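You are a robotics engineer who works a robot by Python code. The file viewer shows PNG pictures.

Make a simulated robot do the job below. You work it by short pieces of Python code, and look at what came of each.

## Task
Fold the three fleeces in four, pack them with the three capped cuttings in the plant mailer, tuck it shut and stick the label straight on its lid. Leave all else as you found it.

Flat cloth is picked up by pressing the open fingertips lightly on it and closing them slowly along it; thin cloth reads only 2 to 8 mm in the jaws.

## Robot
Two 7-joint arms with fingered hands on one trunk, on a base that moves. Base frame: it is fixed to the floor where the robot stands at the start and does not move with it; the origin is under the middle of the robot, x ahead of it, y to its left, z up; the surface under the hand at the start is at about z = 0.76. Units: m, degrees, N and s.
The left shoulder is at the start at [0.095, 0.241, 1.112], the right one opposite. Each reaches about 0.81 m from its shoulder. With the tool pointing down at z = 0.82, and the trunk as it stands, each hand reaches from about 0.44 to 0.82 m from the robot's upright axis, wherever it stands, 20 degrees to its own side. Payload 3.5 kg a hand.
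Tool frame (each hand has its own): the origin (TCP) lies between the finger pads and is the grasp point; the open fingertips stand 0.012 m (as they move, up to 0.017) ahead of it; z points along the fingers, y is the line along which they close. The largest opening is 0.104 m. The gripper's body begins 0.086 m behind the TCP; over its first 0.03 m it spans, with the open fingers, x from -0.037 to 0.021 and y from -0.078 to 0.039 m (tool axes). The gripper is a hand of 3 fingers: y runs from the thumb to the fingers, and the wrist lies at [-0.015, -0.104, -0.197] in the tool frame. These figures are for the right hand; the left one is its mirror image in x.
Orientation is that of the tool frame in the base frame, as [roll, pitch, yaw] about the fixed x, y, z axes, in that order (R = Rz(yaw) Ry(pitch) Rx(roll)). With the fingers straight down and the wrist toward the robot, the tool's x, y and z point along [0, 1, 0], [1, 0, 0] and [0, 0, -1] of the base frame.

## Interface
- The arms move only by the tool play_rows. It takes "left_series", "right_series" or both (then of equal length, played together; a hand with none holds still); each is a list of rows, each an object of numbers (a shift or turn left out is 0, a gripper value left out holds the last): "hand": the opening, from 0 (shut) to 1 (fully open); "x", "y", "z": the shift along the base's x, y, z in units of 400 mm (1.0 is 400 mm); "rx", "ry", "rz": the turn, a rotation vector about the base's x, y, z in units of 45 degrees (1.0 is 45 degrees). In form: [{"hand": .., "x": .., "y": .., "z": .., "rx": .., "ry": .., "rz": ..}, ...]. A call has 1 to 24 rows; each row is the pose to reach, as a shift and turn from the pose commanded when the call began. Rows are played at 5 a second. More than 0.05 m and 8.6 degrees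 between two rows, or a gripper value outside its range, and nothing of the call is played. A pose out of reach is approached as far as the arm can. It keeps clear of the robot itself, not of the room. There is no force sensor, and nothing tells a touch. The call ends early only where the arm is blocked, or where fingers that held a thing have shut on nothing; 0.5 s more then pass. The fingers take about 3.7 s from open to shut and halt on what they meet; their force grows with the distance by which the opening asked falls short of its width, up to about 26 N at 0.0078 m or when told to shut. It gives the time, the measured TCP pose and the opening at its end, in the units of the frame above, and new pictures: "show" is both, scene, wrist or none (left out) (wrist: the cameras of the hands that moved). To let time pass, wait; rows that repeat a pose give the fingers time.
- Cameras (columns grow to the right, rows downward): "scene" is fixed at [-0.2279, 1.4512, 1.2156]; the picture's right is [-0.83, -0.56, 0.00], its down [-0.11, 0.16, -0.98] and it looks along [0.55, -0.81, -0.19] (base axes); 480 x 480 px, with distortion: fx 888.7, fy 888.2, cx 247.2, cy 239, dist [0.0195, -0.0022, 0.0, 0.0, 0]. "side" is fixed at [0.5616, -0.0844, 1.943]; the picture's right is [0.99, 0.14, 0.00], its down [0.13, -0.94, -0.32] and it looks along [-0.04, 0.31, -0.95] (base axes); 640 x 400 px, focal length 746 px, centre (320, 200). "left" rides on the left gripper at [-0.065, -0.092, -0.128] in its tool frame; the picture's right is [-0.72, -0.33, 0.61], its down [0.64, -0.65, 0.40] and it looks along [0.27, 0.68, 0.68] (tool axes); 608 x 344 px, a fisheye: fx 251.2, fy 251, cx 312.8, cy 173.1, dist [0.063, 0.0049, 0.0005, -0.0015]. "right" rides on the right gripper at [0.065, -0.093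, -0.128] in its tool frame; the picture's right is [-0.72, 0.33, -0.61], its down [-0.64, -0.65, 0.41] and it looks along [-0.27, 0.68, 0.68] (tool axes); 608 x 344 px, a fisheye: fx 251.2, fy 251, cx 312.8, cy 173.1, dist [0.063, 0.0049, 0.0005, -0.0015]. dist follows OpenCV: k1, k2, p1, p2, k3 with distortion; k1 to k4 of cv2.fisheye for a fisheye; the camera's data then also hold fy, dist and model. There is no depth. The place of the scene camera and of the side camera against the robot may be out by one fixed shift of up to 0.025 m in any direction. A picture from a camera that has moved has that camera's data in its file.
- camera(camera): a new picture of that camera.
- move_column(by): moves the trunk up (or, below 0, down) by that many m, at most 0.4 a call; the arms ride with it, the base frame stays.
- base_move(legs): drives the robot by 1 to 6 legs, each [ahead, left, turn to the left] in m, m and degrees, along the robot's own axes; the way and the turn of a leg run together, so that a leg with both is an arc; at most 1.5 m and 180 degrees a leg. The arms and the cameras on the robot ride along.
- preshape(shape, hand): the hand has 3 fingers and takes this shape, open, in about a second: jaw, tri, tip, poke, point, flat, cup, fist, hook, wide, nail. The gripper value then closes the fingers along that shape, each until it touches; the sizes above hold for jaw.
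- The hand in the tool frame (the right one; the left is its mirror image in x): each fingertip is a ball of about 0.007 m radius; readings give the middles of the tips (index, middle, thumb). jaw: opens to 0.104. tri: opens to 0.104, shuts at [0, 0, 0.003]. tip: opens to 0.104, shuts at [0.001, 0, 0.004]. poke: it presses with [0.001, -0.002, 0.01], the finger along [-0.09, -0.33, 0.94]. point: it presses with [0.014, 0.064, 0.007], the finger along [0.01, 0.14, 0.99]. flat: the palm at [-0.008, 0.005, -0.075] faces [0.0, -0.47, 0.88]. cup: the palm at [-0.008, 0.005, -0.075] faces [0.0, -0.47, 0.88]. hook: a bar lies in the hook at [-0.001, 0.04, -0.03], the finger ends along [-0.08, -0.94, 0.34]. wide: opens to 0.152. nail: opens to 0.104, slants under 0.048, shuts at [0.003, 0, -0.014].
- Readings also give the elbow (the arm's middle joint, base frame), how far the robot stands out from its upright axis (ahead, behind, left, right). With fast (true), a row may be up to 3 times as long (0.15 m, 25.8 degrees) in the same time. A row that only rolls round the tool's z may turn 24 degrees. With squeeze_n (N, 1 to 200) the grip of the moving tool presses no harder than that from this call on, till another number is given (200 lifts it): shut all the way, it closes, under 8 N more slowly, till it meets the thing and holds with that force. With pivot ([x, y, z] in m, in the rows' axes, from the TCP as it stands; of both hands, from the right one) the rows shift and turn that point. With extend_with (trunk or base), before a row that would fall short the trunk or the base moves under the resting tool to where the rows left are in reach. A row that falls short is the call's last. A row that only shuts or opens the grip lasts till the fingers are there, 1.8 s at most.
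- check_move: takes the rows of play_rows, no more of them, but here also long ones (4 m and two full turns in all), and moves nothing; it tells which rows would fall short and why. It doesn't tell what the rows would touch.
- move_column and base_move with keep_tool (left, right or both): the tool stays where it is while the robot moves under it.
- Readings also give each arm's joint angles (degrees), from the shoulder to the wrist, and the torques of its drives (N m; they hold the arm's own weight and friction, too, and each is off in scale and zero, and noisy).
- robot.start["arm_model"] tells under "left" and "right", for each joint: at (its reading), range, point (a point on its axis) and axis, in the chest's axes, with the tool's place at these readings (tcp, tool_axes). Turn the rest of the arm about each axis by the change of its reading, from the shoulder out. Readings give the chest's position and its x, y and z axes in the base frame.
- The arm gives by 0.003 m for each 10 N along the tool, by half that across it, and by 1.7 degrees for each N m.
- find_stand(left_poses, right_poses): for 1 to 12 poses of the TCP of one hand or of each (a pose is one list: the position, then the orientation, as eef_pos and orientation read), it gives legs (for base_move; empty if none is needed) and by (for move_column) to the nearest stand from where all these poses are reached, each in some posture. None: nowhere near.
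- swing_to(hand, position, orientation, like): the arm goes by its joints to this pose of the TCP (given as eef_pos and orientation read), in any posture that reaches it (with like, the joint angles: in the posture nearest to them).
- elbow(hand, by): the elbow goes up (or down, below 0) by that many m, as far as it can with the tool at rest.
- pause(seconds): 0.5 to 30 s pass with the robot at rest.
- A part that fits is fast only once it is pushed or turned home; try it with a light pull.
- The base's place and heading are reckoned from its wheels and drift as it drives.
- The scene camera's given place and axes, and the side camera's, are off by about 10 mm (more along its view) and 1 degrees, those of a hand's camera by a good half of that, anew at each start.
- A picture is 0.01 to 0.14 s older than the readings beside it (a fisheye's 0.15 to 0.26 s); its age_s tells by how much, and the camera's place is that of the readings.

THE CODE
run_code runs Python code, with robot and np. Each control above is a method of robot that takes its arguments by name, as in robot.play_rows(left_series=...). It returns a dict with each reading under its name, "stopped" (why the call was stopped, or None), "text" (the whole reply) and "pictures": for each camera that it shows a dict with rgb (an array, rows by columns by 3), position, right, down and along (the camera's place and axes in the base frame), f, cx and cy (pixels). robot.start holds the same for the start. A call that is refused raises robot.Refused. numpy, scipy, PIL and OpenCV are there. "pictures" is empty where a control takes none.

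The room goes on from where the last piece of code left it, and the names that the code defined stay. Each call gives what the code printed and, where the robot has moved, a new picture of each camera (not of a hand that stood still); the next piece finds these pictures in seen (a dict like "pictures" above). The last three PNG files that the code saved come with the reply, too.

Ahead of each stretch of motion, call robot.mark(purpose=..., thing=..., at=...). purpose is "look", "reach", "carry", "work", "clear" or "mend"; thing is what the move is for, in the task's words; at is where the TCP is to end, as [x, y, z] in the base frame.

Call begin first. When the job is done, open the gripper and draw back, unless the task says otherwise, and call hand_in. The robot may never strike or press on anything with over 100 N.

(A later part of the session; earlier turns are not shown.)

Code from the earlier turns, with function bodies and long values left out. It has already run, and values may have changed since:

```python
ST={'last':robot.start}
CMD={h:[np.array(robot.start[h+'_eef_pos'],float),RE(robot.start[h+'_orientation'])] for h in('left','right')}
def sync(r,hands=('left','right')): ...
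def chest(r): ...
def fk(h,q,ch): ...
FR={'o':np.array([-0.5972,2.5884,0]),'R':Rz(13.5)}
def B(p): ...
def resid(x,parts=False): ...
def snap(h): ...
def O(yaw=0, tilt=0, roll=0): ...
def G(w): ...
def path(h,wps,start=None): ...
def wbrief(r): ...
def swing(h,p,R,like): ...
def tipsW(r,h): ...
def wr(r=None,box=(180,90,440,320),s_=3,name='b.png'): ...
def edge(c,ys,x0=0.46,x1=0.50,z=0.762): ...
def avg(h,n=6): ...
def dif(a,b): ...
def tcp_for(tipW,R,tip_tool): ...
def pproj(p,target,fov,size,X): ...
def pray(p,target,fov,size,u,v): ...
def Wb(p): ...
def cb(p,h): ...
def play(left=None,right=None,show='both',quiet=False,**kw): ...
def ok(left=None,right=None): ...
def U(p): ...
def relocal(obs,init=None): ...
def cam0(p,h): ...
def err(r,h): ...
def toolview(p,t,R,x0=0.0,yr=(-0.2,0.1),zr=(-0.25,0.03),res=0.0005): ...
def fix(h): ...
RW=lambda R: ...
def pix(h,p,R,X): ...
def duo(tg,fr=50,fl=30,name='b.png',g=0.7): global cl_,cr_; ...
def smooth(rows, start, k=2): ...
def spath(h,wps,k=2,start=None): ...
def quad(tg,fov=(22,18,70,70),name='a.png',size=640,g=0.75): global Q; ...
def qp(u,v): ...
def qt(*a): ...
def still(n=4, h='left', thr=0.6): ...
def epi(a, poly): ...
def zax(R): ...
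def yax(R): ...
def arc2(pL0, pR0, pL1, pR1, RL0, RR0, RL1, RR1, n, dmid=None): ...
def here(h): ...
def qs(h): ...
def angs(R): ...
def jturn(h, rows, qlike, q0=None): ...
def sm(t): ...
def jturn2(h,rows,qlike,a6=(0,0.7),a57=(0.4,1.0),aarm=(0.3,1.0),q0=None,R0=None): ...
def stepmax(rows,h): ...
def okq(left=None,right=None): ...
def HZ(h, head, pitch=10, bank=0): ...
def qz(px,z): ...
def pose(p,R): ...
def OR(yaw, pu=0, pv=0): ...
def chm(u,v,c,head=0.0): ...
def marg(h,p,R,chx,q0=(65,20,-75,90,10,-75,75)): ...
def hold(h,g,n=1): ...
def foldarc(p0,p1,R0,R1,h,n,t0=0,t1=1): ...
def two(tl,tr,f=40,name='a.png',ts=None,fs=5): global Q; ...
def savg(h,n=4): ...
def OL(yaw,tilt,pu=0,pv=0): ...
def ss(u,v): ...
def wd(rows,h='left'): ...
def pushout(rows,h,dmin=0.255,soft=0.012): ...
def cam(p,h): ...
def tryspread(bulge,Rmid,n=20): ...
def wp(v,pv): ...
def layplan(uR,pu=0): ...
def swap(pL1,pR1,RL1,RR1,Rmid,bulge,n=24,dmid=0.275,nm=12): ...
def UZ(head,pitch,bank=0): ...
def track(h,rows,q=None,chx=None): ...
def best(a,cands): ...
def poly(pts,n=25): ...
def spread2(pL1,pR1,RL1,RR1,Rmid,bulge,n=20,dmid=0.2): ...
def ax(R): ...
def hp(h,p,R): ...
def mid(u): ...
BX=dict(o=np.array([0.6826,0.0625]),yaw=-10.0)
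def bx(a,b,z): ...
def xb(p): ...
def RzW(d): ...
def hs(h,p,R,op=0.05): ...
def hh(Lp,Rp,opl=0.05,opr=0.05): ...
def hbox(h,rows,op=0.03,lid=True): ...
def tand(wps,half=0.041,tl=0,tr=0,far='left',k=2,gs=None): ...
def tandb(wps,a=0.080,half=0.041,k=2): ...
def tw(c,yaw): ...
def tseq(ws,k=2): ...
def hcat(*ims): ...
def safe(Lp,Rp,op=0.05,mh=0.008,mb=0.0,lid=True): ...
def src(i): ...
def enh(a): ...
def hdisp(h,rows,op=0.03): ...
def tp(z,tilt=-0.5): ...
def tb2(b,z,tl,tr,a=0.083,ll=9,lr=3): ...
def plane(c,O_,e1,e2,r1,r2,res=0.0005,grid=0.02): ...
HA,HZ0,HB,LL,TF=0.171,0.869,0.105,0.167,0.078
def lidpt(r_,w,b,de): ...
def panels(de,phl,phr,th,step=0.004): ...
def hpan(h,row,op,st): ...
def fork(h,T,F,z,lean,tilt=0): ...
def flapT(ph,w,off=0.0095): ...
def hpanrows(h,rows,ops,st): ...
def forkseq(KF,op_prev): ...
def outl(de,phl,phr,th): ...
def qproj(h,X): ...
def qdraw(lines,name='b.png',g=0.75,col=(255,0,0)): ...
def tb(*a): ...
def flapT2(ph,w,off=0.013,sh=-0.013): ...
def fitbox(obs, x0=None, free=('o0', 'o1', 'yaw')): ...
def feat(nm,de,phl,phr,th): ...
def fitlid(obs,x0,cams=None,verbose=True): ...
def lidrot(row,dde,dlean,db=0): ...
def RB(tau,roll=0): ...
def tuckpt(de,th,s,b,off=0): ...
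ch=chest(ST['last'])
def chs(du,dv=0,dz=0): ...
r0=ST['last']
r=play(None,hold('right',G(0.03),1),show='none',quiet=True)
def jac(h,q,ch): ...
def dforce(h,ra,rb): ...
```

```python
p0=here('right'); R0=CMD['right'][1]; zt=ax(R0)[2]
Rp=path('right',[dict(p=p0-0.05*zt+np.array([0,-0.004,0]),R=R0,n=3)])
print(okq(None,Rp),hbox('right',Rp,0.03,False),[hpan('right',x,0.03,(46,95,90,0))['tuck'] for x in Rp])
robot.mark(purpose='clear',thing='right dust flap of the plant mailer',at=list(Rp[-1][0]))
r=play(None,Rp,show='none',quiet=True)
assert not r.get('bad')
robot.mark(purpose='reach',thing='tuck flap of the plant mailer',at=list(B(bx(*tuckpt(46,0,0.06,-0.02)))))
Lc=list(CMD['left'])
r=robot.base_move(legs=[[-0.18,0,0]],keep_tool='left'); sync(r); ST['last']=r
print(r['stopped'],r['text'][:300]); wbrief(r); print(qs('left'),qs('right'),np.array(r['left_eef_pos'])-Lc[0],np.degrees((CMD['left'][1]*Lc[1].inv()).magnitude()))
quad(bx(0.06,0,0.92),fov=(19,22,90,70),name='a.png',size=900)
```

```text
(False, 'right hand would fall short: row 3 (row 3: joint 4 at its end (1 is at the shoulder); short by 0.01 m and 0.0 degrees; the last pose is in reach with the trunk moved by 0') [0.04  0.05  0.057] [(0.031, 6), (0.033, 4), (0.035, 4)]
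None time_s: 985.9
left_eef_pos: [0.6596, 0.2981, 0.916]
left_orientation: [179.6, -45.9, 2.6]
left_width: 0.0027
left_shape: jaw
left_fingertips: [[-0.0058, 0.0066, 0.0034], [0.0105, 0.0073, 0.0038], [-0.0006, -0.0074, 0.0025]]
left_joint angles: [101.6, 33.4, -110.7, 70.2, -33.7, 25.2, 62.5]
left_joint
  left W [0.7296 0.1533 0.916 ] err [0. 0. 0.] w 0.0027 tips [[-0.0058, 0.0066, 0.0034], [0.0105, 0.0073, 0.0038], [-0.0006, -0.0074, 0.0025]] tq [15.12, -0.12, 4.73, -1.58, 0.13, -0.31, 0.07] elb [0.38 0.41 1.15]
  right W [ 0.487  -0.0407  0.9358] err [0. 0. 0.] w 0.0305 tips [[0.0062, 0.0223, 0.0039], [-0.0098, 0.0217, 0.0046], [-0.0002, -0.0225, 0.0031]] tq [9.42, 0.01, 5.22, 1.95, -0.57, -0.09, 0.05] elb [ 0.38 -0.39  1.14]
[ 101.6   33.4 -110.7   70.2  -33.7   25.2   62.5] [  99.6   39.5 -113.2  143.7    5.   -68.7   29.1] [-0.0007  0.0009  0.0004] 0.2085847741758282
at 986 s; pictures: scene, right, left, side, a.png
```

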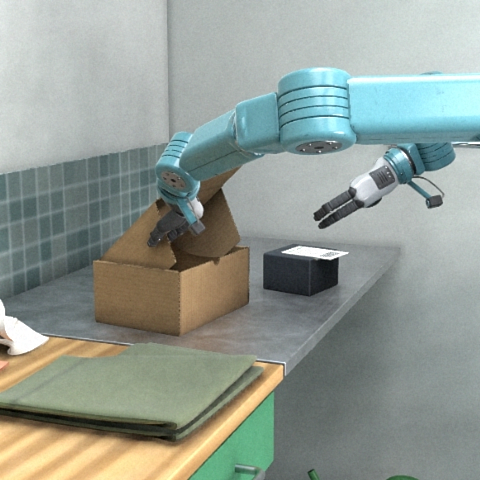

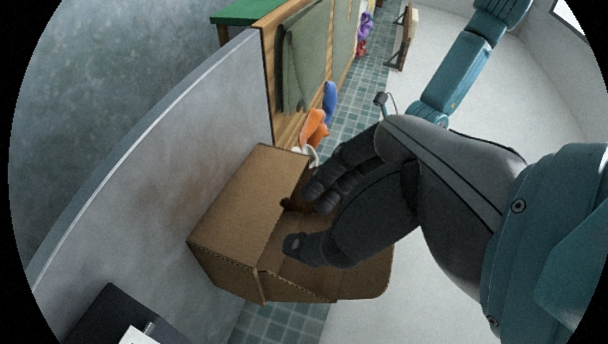

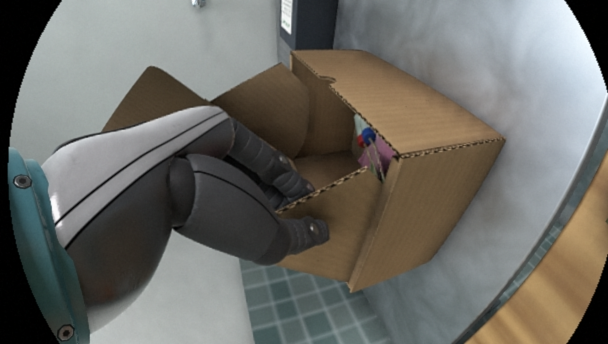

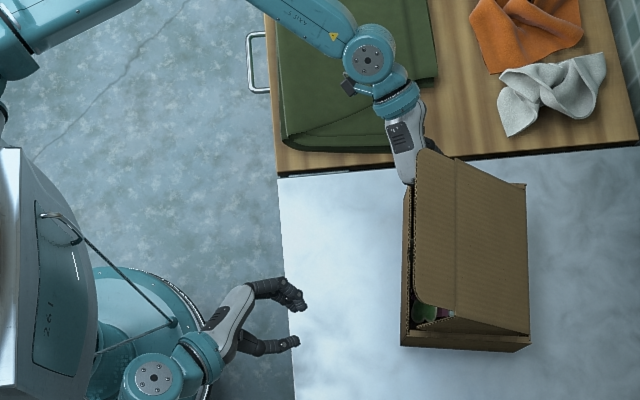

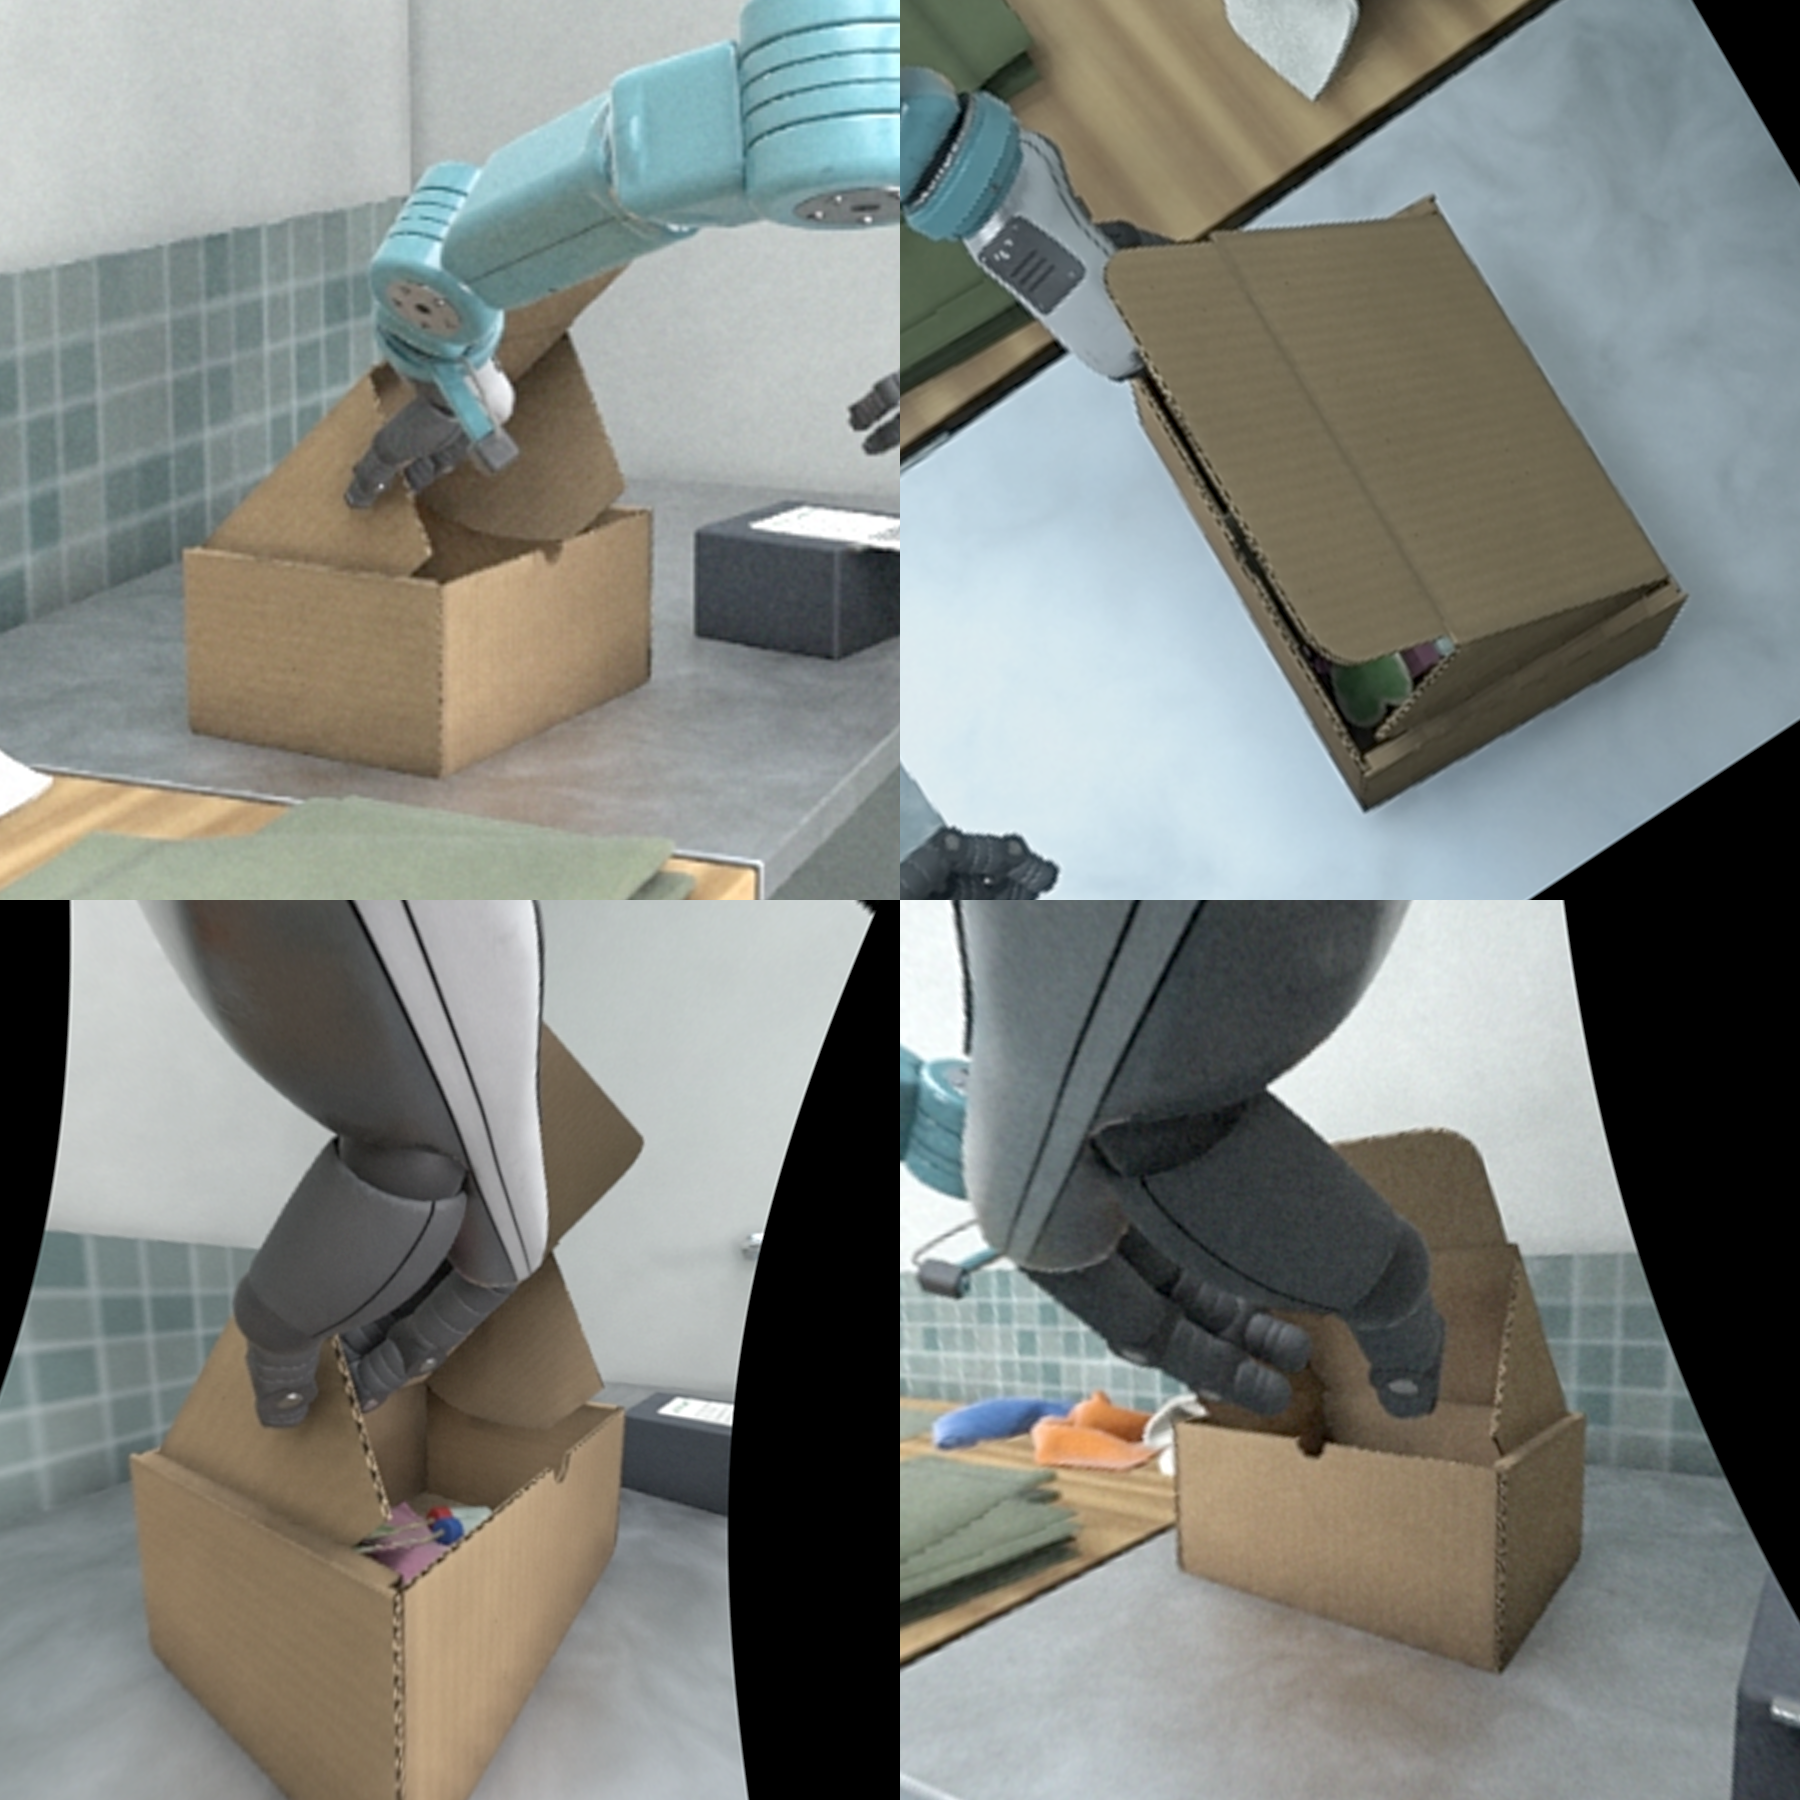

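```python
obs=[('FLt',(442,586)),('FLb',(441,777)),('FRt',(651,510)),('FRb',(650,678)),('BLt',(184,549)),('BLb',(190,731)),('DRt',(624,488)),('DLt',(431,553)),('CL',(370,372)),
('FRt',(1365,772)),('FRb',(1367,811)),('BRt',(1688,594)),('BLt',(1433,197)),('CL',(1213,234)),('CR',(1458,643)),('DRt',(1380,738)),
('BLt',(132,1455)),('BLb',(150,1645)),('FLt',(400,1587)),('FRt',(623,1408)),('FRb',(615,1545)),('DLt',(388,1519)),('DRt',(603,1388)),('CR',(555,1250)),
('FLt',(1175,1420)),('FLb',(1178,1570)),('FRt',(1503,1470)),('FRb',(1500,1672)),('BRt',(1584,1413)),('BRb',(1582,1555)),('CR',(1519,1245)),('DRt',(1496,1440))]
x0=np.array([*BX['o'][:2],BX['yaw'],46,90,90,0.]); print(x0)
for cs in(('scene','side'),('left','right'),('left',),('right',),None): x=fitlid(obs,x0,cs)
xx=fitlid(obs,x0,('left','right'))
BX['o']=xx[:2].copy(); BX['yaw']=xx[2]
print([np.round(xb(t),4) for t in tipsW(ST['last'],'left')])
qdraw(outl(*xx[3:7]),'b.png')
```

```text
[ 0.666   0.0605 -8.75   46.     90.     90.      0.    ]
('scene', 'side') [ 0.6617  0.0521 -8.7531 46.4679 89.1121 87.8597  0.    ] rms 1.64
('left', 'right') [ 0.6648  0.0497 -8.6626 46.8242 85.9398 86.8304  0.    ] rms 2.93
('left',) [ 0.6648  0.0557 -8.8607 47.2644 89.4235 82.3587  0.    ] rms 2.12
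('right',) [ 0.6644  0.0482 -9.0173 46.2282 90.     87.6712  0.    ] rms 1.47
None [ 0.6633  0.0506 -8.6621 46.6911 86.8686 87.4315  0.    ] rms 2.7
('left', 'right') [ 0.6648  0.0497 -8.6626 46.8242 85.9398 86.8304  0.    ] rms 2.93
[array([0.0466, 0.1057, 0.9095]), array([0.0582, 0.1047, 0.9209]), array([0.05  , 0.1196, 0.9138])]
at 986 s; pictures: b.png
```

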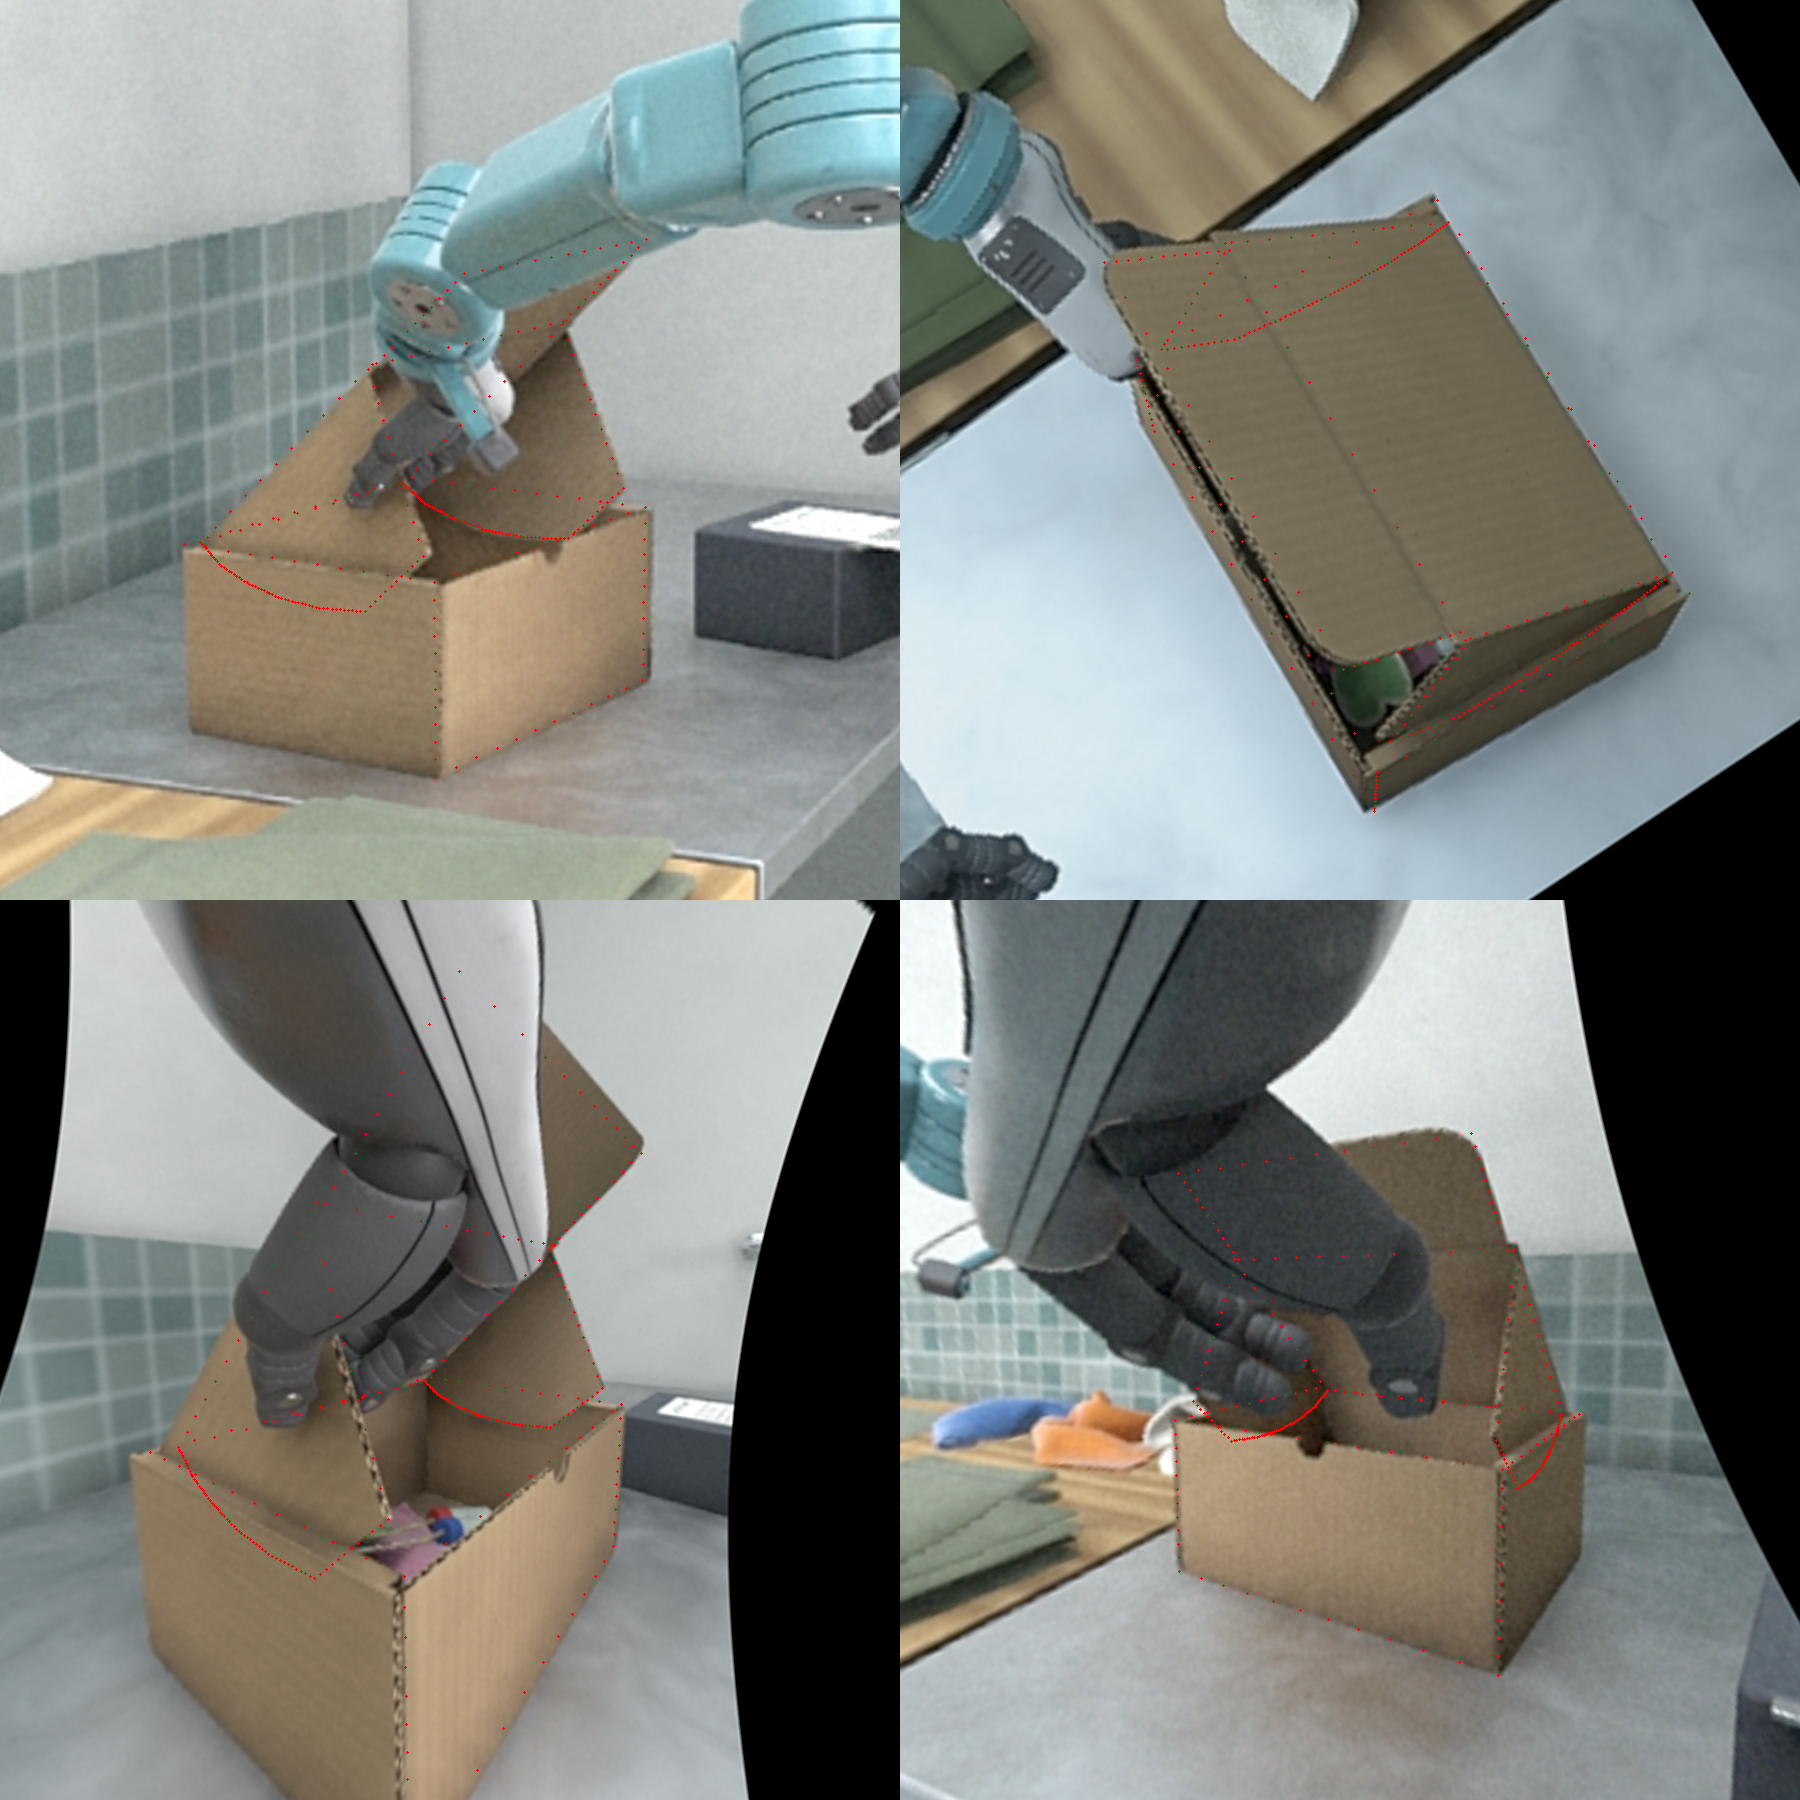

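```python
BX['o']=np.array([0.664,0.052]); BX['yaw']=-8.75; DE=46.6
import re
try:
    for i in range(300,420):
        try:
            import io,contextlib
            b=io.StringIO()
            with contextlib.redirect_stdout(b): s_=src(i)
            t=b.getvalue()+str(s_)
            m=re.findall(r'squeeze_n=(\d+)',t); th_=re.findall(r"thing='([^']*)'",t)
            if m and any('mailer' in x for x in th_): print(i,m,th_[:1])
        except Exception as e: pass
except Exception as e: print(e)
BR=-0.03; ROLL=20; SP=0.058
def pinchT(de,th,tau,s=SP,b=BR):
    R_=RB(tau,ROLL); return dict(p=tcp_for(bx(*tuckpt(de,th,s,b)),R_,np.array([0,0,0.003])),R=R_)
w=pinchT(DE,0,44); zt=ax(w['R'])[2]
Rp=spath('right',[dict(p=w['p']-0.075*zt,R=w['R'],n=12,g0=G(0.03),g1=G(0.036)),dict(p=w['p']-0.03*zt,R=w['R'],n=2),dict(**w,n=3,g0=G(0.036),g1=G(0.028))],2)
print(okq(None,Rp),stepmax(Rp,'right'),hh([CMD['left']]*len(Rp),Rp,0.004,0.036).min(),hdisp('right',Rp).min())
print(hpanrows('right',Rp,0.03,(DE,90,90,0)))
for t in track('right',Rp)[3::4]: print(np.round(t[0]),np.round(t[1],4),t[2].round(2),t[3].round(2))
```

```text
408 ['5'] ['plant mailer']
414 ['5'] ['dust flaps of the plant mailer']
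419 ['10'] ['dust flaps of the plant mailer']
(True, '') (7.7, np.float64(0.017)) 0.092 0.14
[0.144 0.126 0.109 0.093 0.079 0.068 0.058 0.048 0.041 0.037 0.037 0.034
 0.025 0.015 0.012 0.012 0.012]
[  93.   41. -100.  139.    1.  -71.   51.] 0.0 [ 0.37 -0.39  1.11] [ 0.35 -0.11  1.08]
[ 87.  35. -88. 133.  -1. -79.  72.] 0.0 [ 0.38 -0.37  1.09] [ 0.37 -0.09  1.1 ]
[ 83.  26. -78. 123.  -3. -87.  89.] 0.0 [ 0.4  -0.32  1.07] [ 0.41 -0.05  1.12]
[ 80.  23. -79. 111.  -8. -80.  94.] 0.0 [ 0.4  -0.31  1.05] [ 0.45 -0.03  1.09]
at 986 s; pictures: scene, side
```

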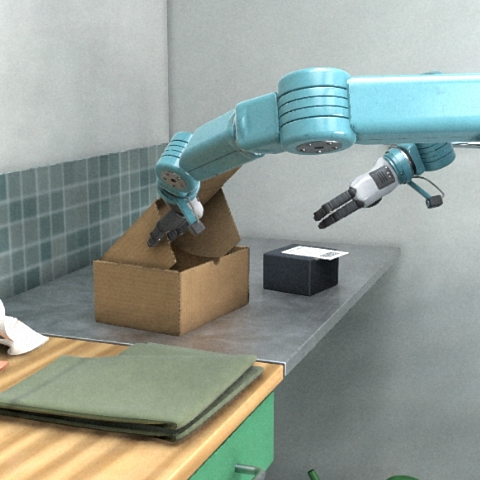

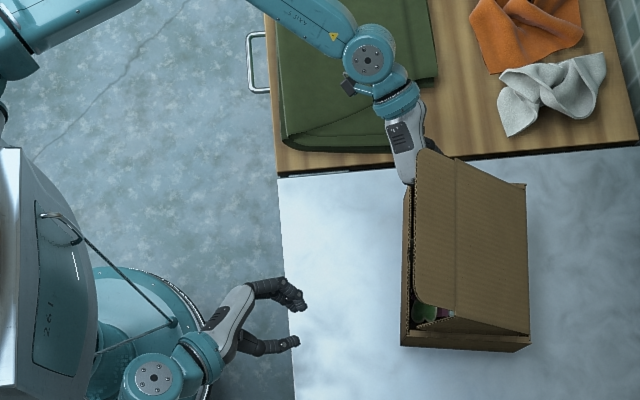

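```python
Rp=spath('right',[dict(p=w['p']-0.058*zt,R=w['R'],n=12,g0=G(0.03),g1=G(0.034)),dict(p=w['p']-0.025*zt,R=w['R'],n=2),dict(**w,n=3,g0=G(0.034),g1=G(0.02))],2)
print(okq(None,Rp),stepmax(Rp,'right'),hpanrows('right',Rp,0.03,(DE,90,90,0)))
robot.mark(purpose='reach',thing='tuck flap of the plant mailer',at=list(Rp[-1][0]))
r=play(None,Rp+[(Rp[-1][0],Rp[-1][1],0.0)],show='none',quiet=True,squeeze_n=12)
print(r.get('bad')); wbrief(r); print(qs('right'))
quad(bx(0.04,0,0.96),fov=(19,22,90,80),name='a.png',size=800)
qdraw(outl(DE,90,90,0),'a.png')
```

```text
(True, '') (7.7, np.float64(0.016)) [0.143 0.125 0.107 0.09  0.075 0.062 0.05  0.04  0.03  0.024 0.023 0.022
 0.018 0.013 0.012 0.012 0.012]
None
  left W [0.7295 0.1532 0.9164] err [-0.0001 -0.0002  0.0004] w 0.0019 tips [[-0.0058, 0.0066, 0.0034], [0.0115, 0.006, 0.0038], [-0.0008, -0.0089, 0.0019]] tq [15.15, -0.12, 5.01, -1.53, 0.18, -0.25, 0.05] elb [0.38 0.41 1.15]
  right W [0.6653 0.0206 1.0255] err [ 0.0004  0.0002 -0.0001] w 0.0 tips [[0.0051, 0.0052, 0.0038], [-0.0107, 0.005, 0.0036], [0.0, -0.0073, 0.0034]] tq [12.28, -0.85, 6.12, 2.58, -0.68, -0.16, 0.02] elb [ 0.4  -0.3   1.05]
[ 78.1  21.7 -78.2 108.3  -9.1 -77.7  93.4]
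at 992 s; pictures: scene, right, side, a.png
```

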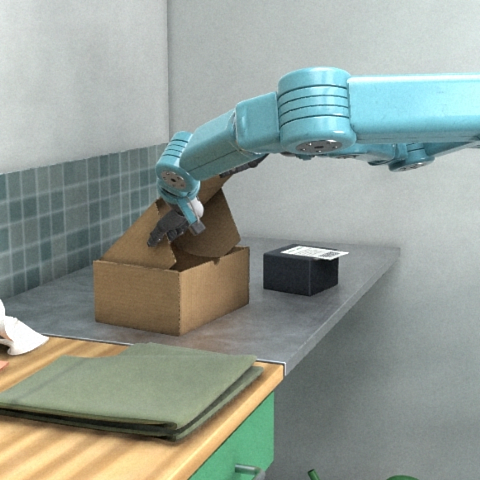

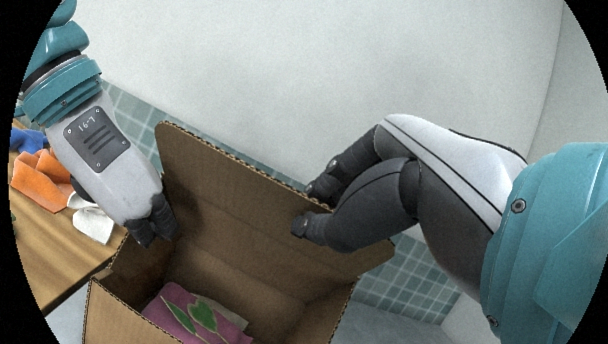

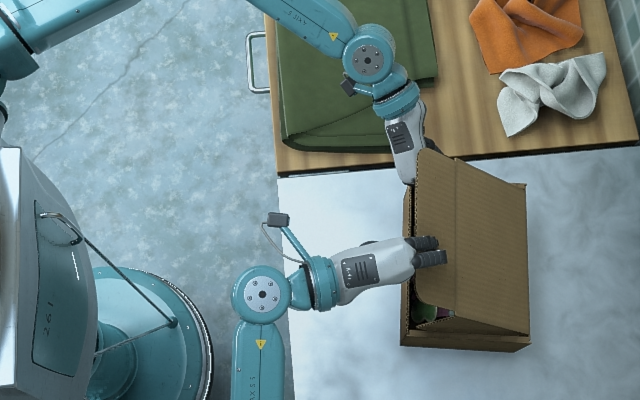

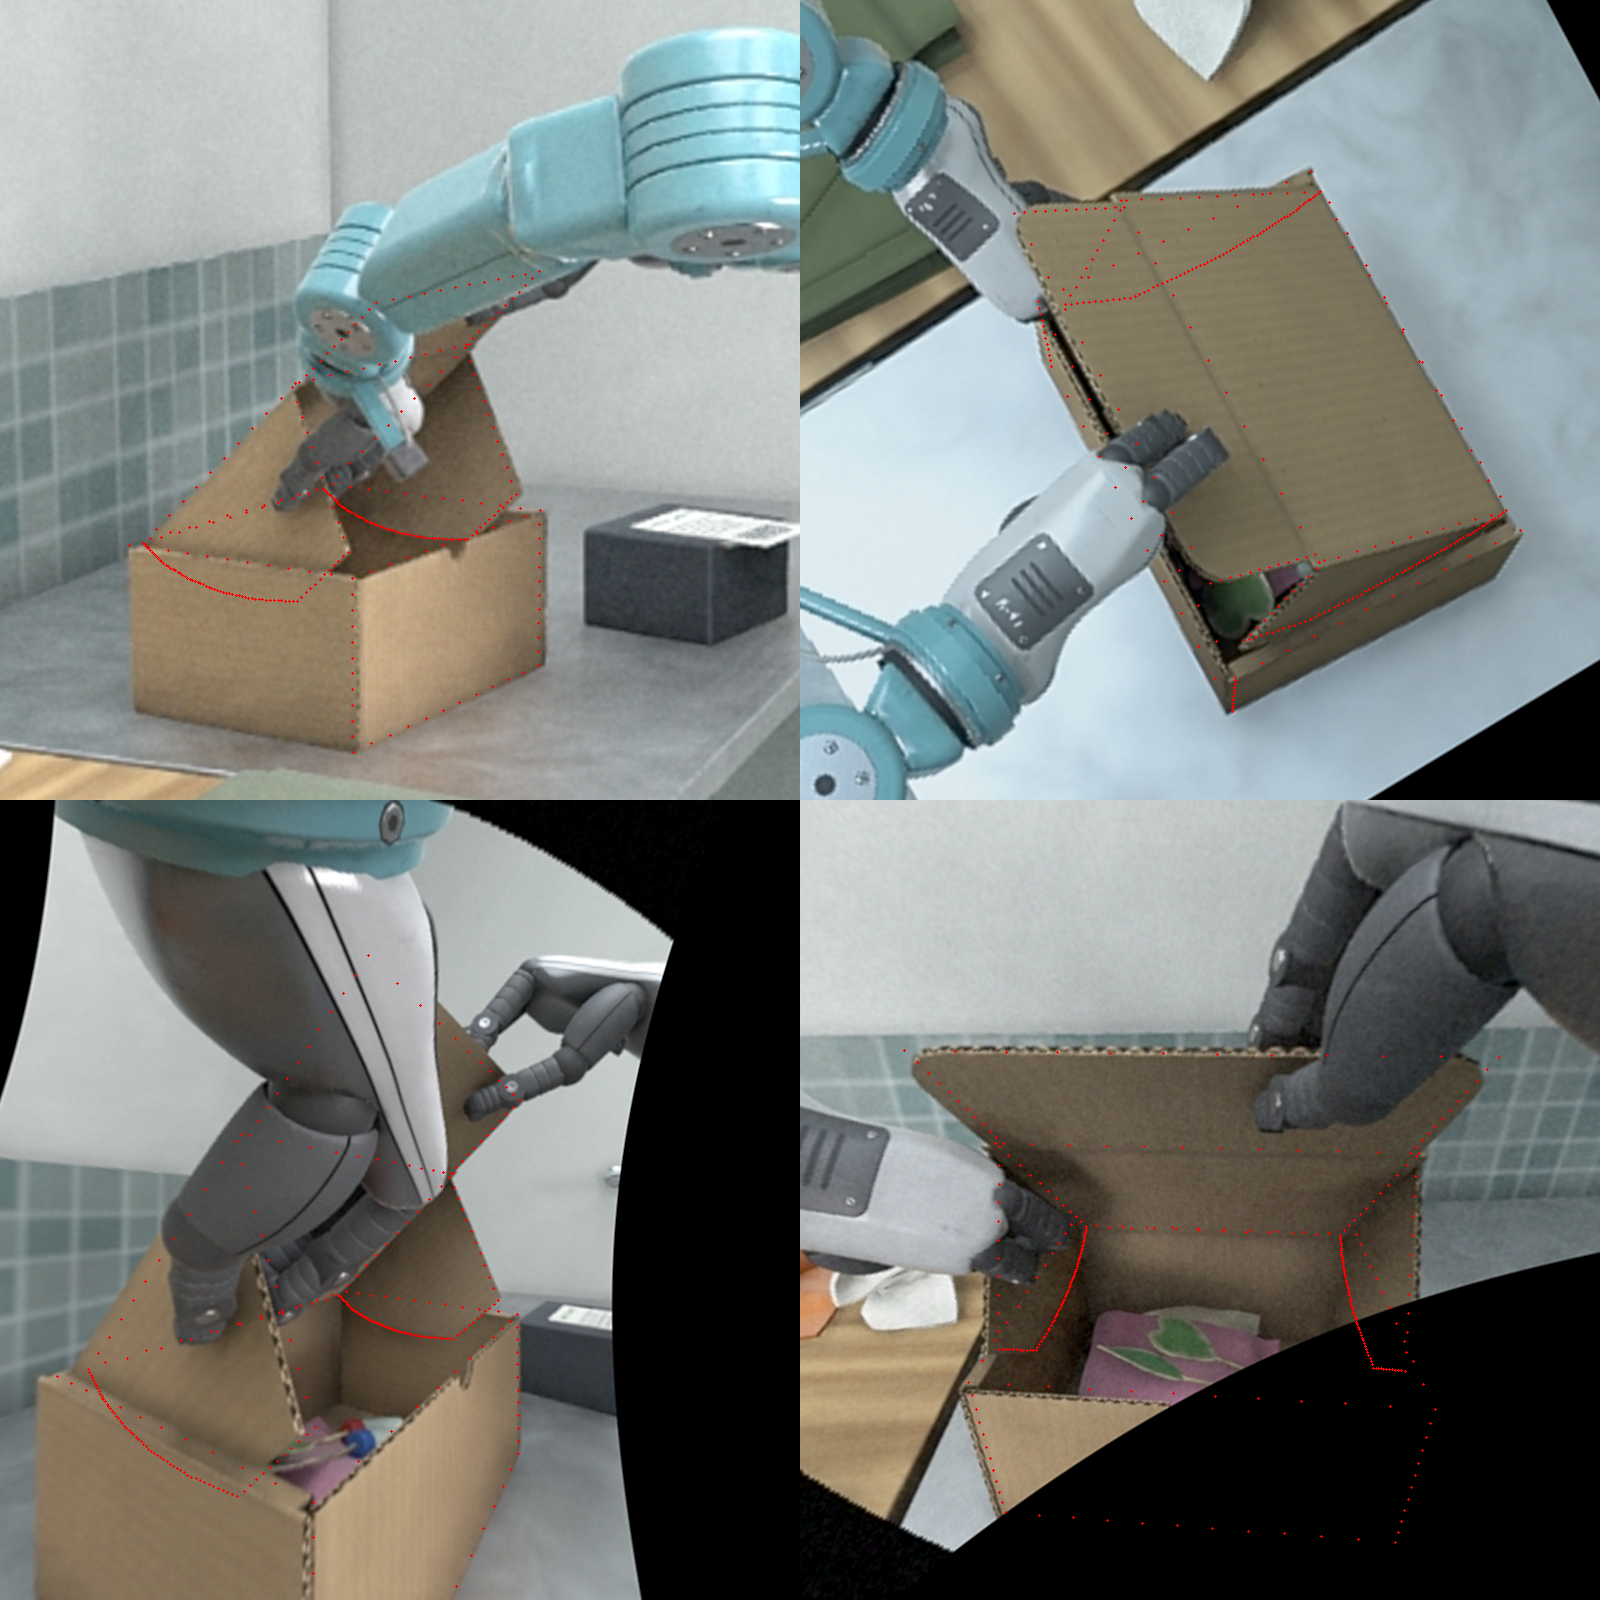

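```python
n=12; ts=[0.5*t+0.5*t*t*(3-2*t) for t in np.arange(1,n+1)/n]
Rp=[];Lp=[]
for t in ts:
    w=pinchT(DE,50*t,44+30*t); Rp.append((B(w['p']),w['R'],None)); Lp.append(lidrot(CMD['left'],0,35*(1-(1-t)**1.4)))
print(okq(Lp,Rp),stepmax(Lp,'left'),stepmax(Rp,'right'),hh(Lp,Rp,0.003,0.003),hbox('left',Lp,0.003,False).min(),hbox('right',Rp,0.003,False).min(),hdisp('right',Rp).min())
print([hpan('left',x,0.003,(DE,90,90,50*t))['tuck'][0] for x,t in zip(Lp,ts)])
print([hpan('right',x,0.003,(DE,90,90,50*t))['tuck'] for x,t in zip(Rp,ts)][::3])
for h,X in(('left',Lp),('right',Rp)):
    for t in track(h,X)[3::4]: print(h,np.round(t[0]),np.round(t[1],4),t[2].round(2),t[3].round(2))
```

```text
(True, '') (4.1, np.float64(0.0)) (3.1, np.float64(0.005)) [0.094 0.094 0.094 0.094 0.094 0.093 0.092 0.091 0.091 0.09  0.089 0.088] 0.028 0.083 0.13
[0.016, 0.018, 0.02, 0.021, 0.022, 0.023, 0.023, 0.022, 0.021, 0.018, 0.015, 0.012]
[(-0.001, 1), (-0.002, 1), (-0.002, 1), (-0.003, 1)]
left [  93.   39. -101.   79.  -37.   13.   50.] 0.0 [0.37 0.43 1.11] [0.59 0.29 1.03]
left [ 72.  41. -77.  82. -42.   9.  29.] 0.0 [0.34 0.44 1.04] [0.57 0.29 0.98]
left [ 61.  39. -64.  81. -43.  12.  18.] 0.0 [0.32 0.43 1.  ] [0.56 0.29 0.96]
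right [ 75.  22. -83. 109. -24. -78.  98.] 0.0 [ 0.39 -0.3   1.03] [ 0.44 -0.03  1.04]
right [ 71.  21. -90. 104. -44. -78. 105.] 0.0 [ 0.38 -0.3   1.01] [ 0.43 -0.03  0.97]
right [ 68.  20. -95.  97. -57. -79. 112.] 0.0 [ 0.37 -0.29  0.99] [ 0.44 -0.03  0.93]
at 992 s; pictures: scene, side
```

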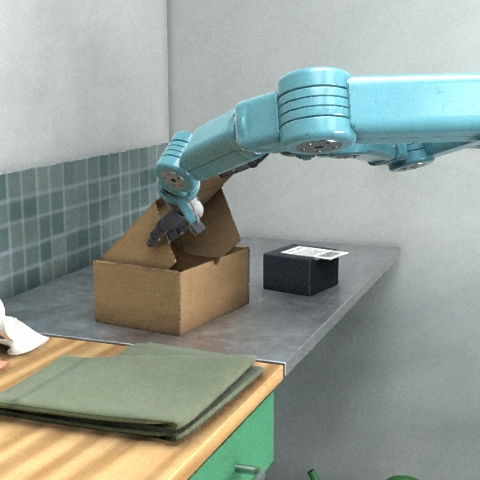

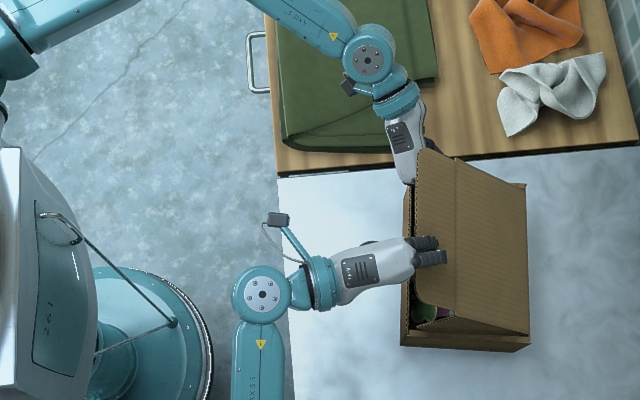

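```python
robot.mark(purpose='work',thing='tuck flap of the plant mailer',at=list(Rp[-1][0]))
r0=ST['last']
r=play(Lp,Rp,show='none',quiet=True)
print(r.get('bad')); wbrief(r); print(qs('left'),qs('right'))
quad(bx(0.04,0,0.92),fov=(19,22,90,90),name='a.png',size=800)
qdraw(outl(DE,90,90,50),'b.png')
```

```text
None
  left W [0.7308 0.155  0.9151] err [ 0.0008  0.0019 -0.0009] w 0.0017 tips [[-0.006, 0.005, 0.0029], [0.0107, 0.0061, 0.0026], [-0.0017, -0.0072, 0.0027]] tq [16.05, -0.13, 7.23, 5.44, 0.36, 0.26, -0.12] elb [0.32 0.43 1.  ]
  right W [0.647  0.0228 0.981 ] err [-0.0017 -0.0006  0.0031] w 0.0 tips [[0.004, 0.0063, 0.0033], [-0.0107, 0.005, 0.0036], [0.0006, -0.0065, 0.0021]] tq [8.55, -1.53, 3.76, 1.02, 0.48, 0.49, -0.03] elb [ 0.37 -0.29  0.99]
[ 61.3  38.7 -64.1  80.7 -42.5  11.9  17.1] [ 68.3  20.  -94.3  97.2 -57.3 -79.1 112. ]
at 994 s; pictures: scene, right, left, side, a.png, b.png
```

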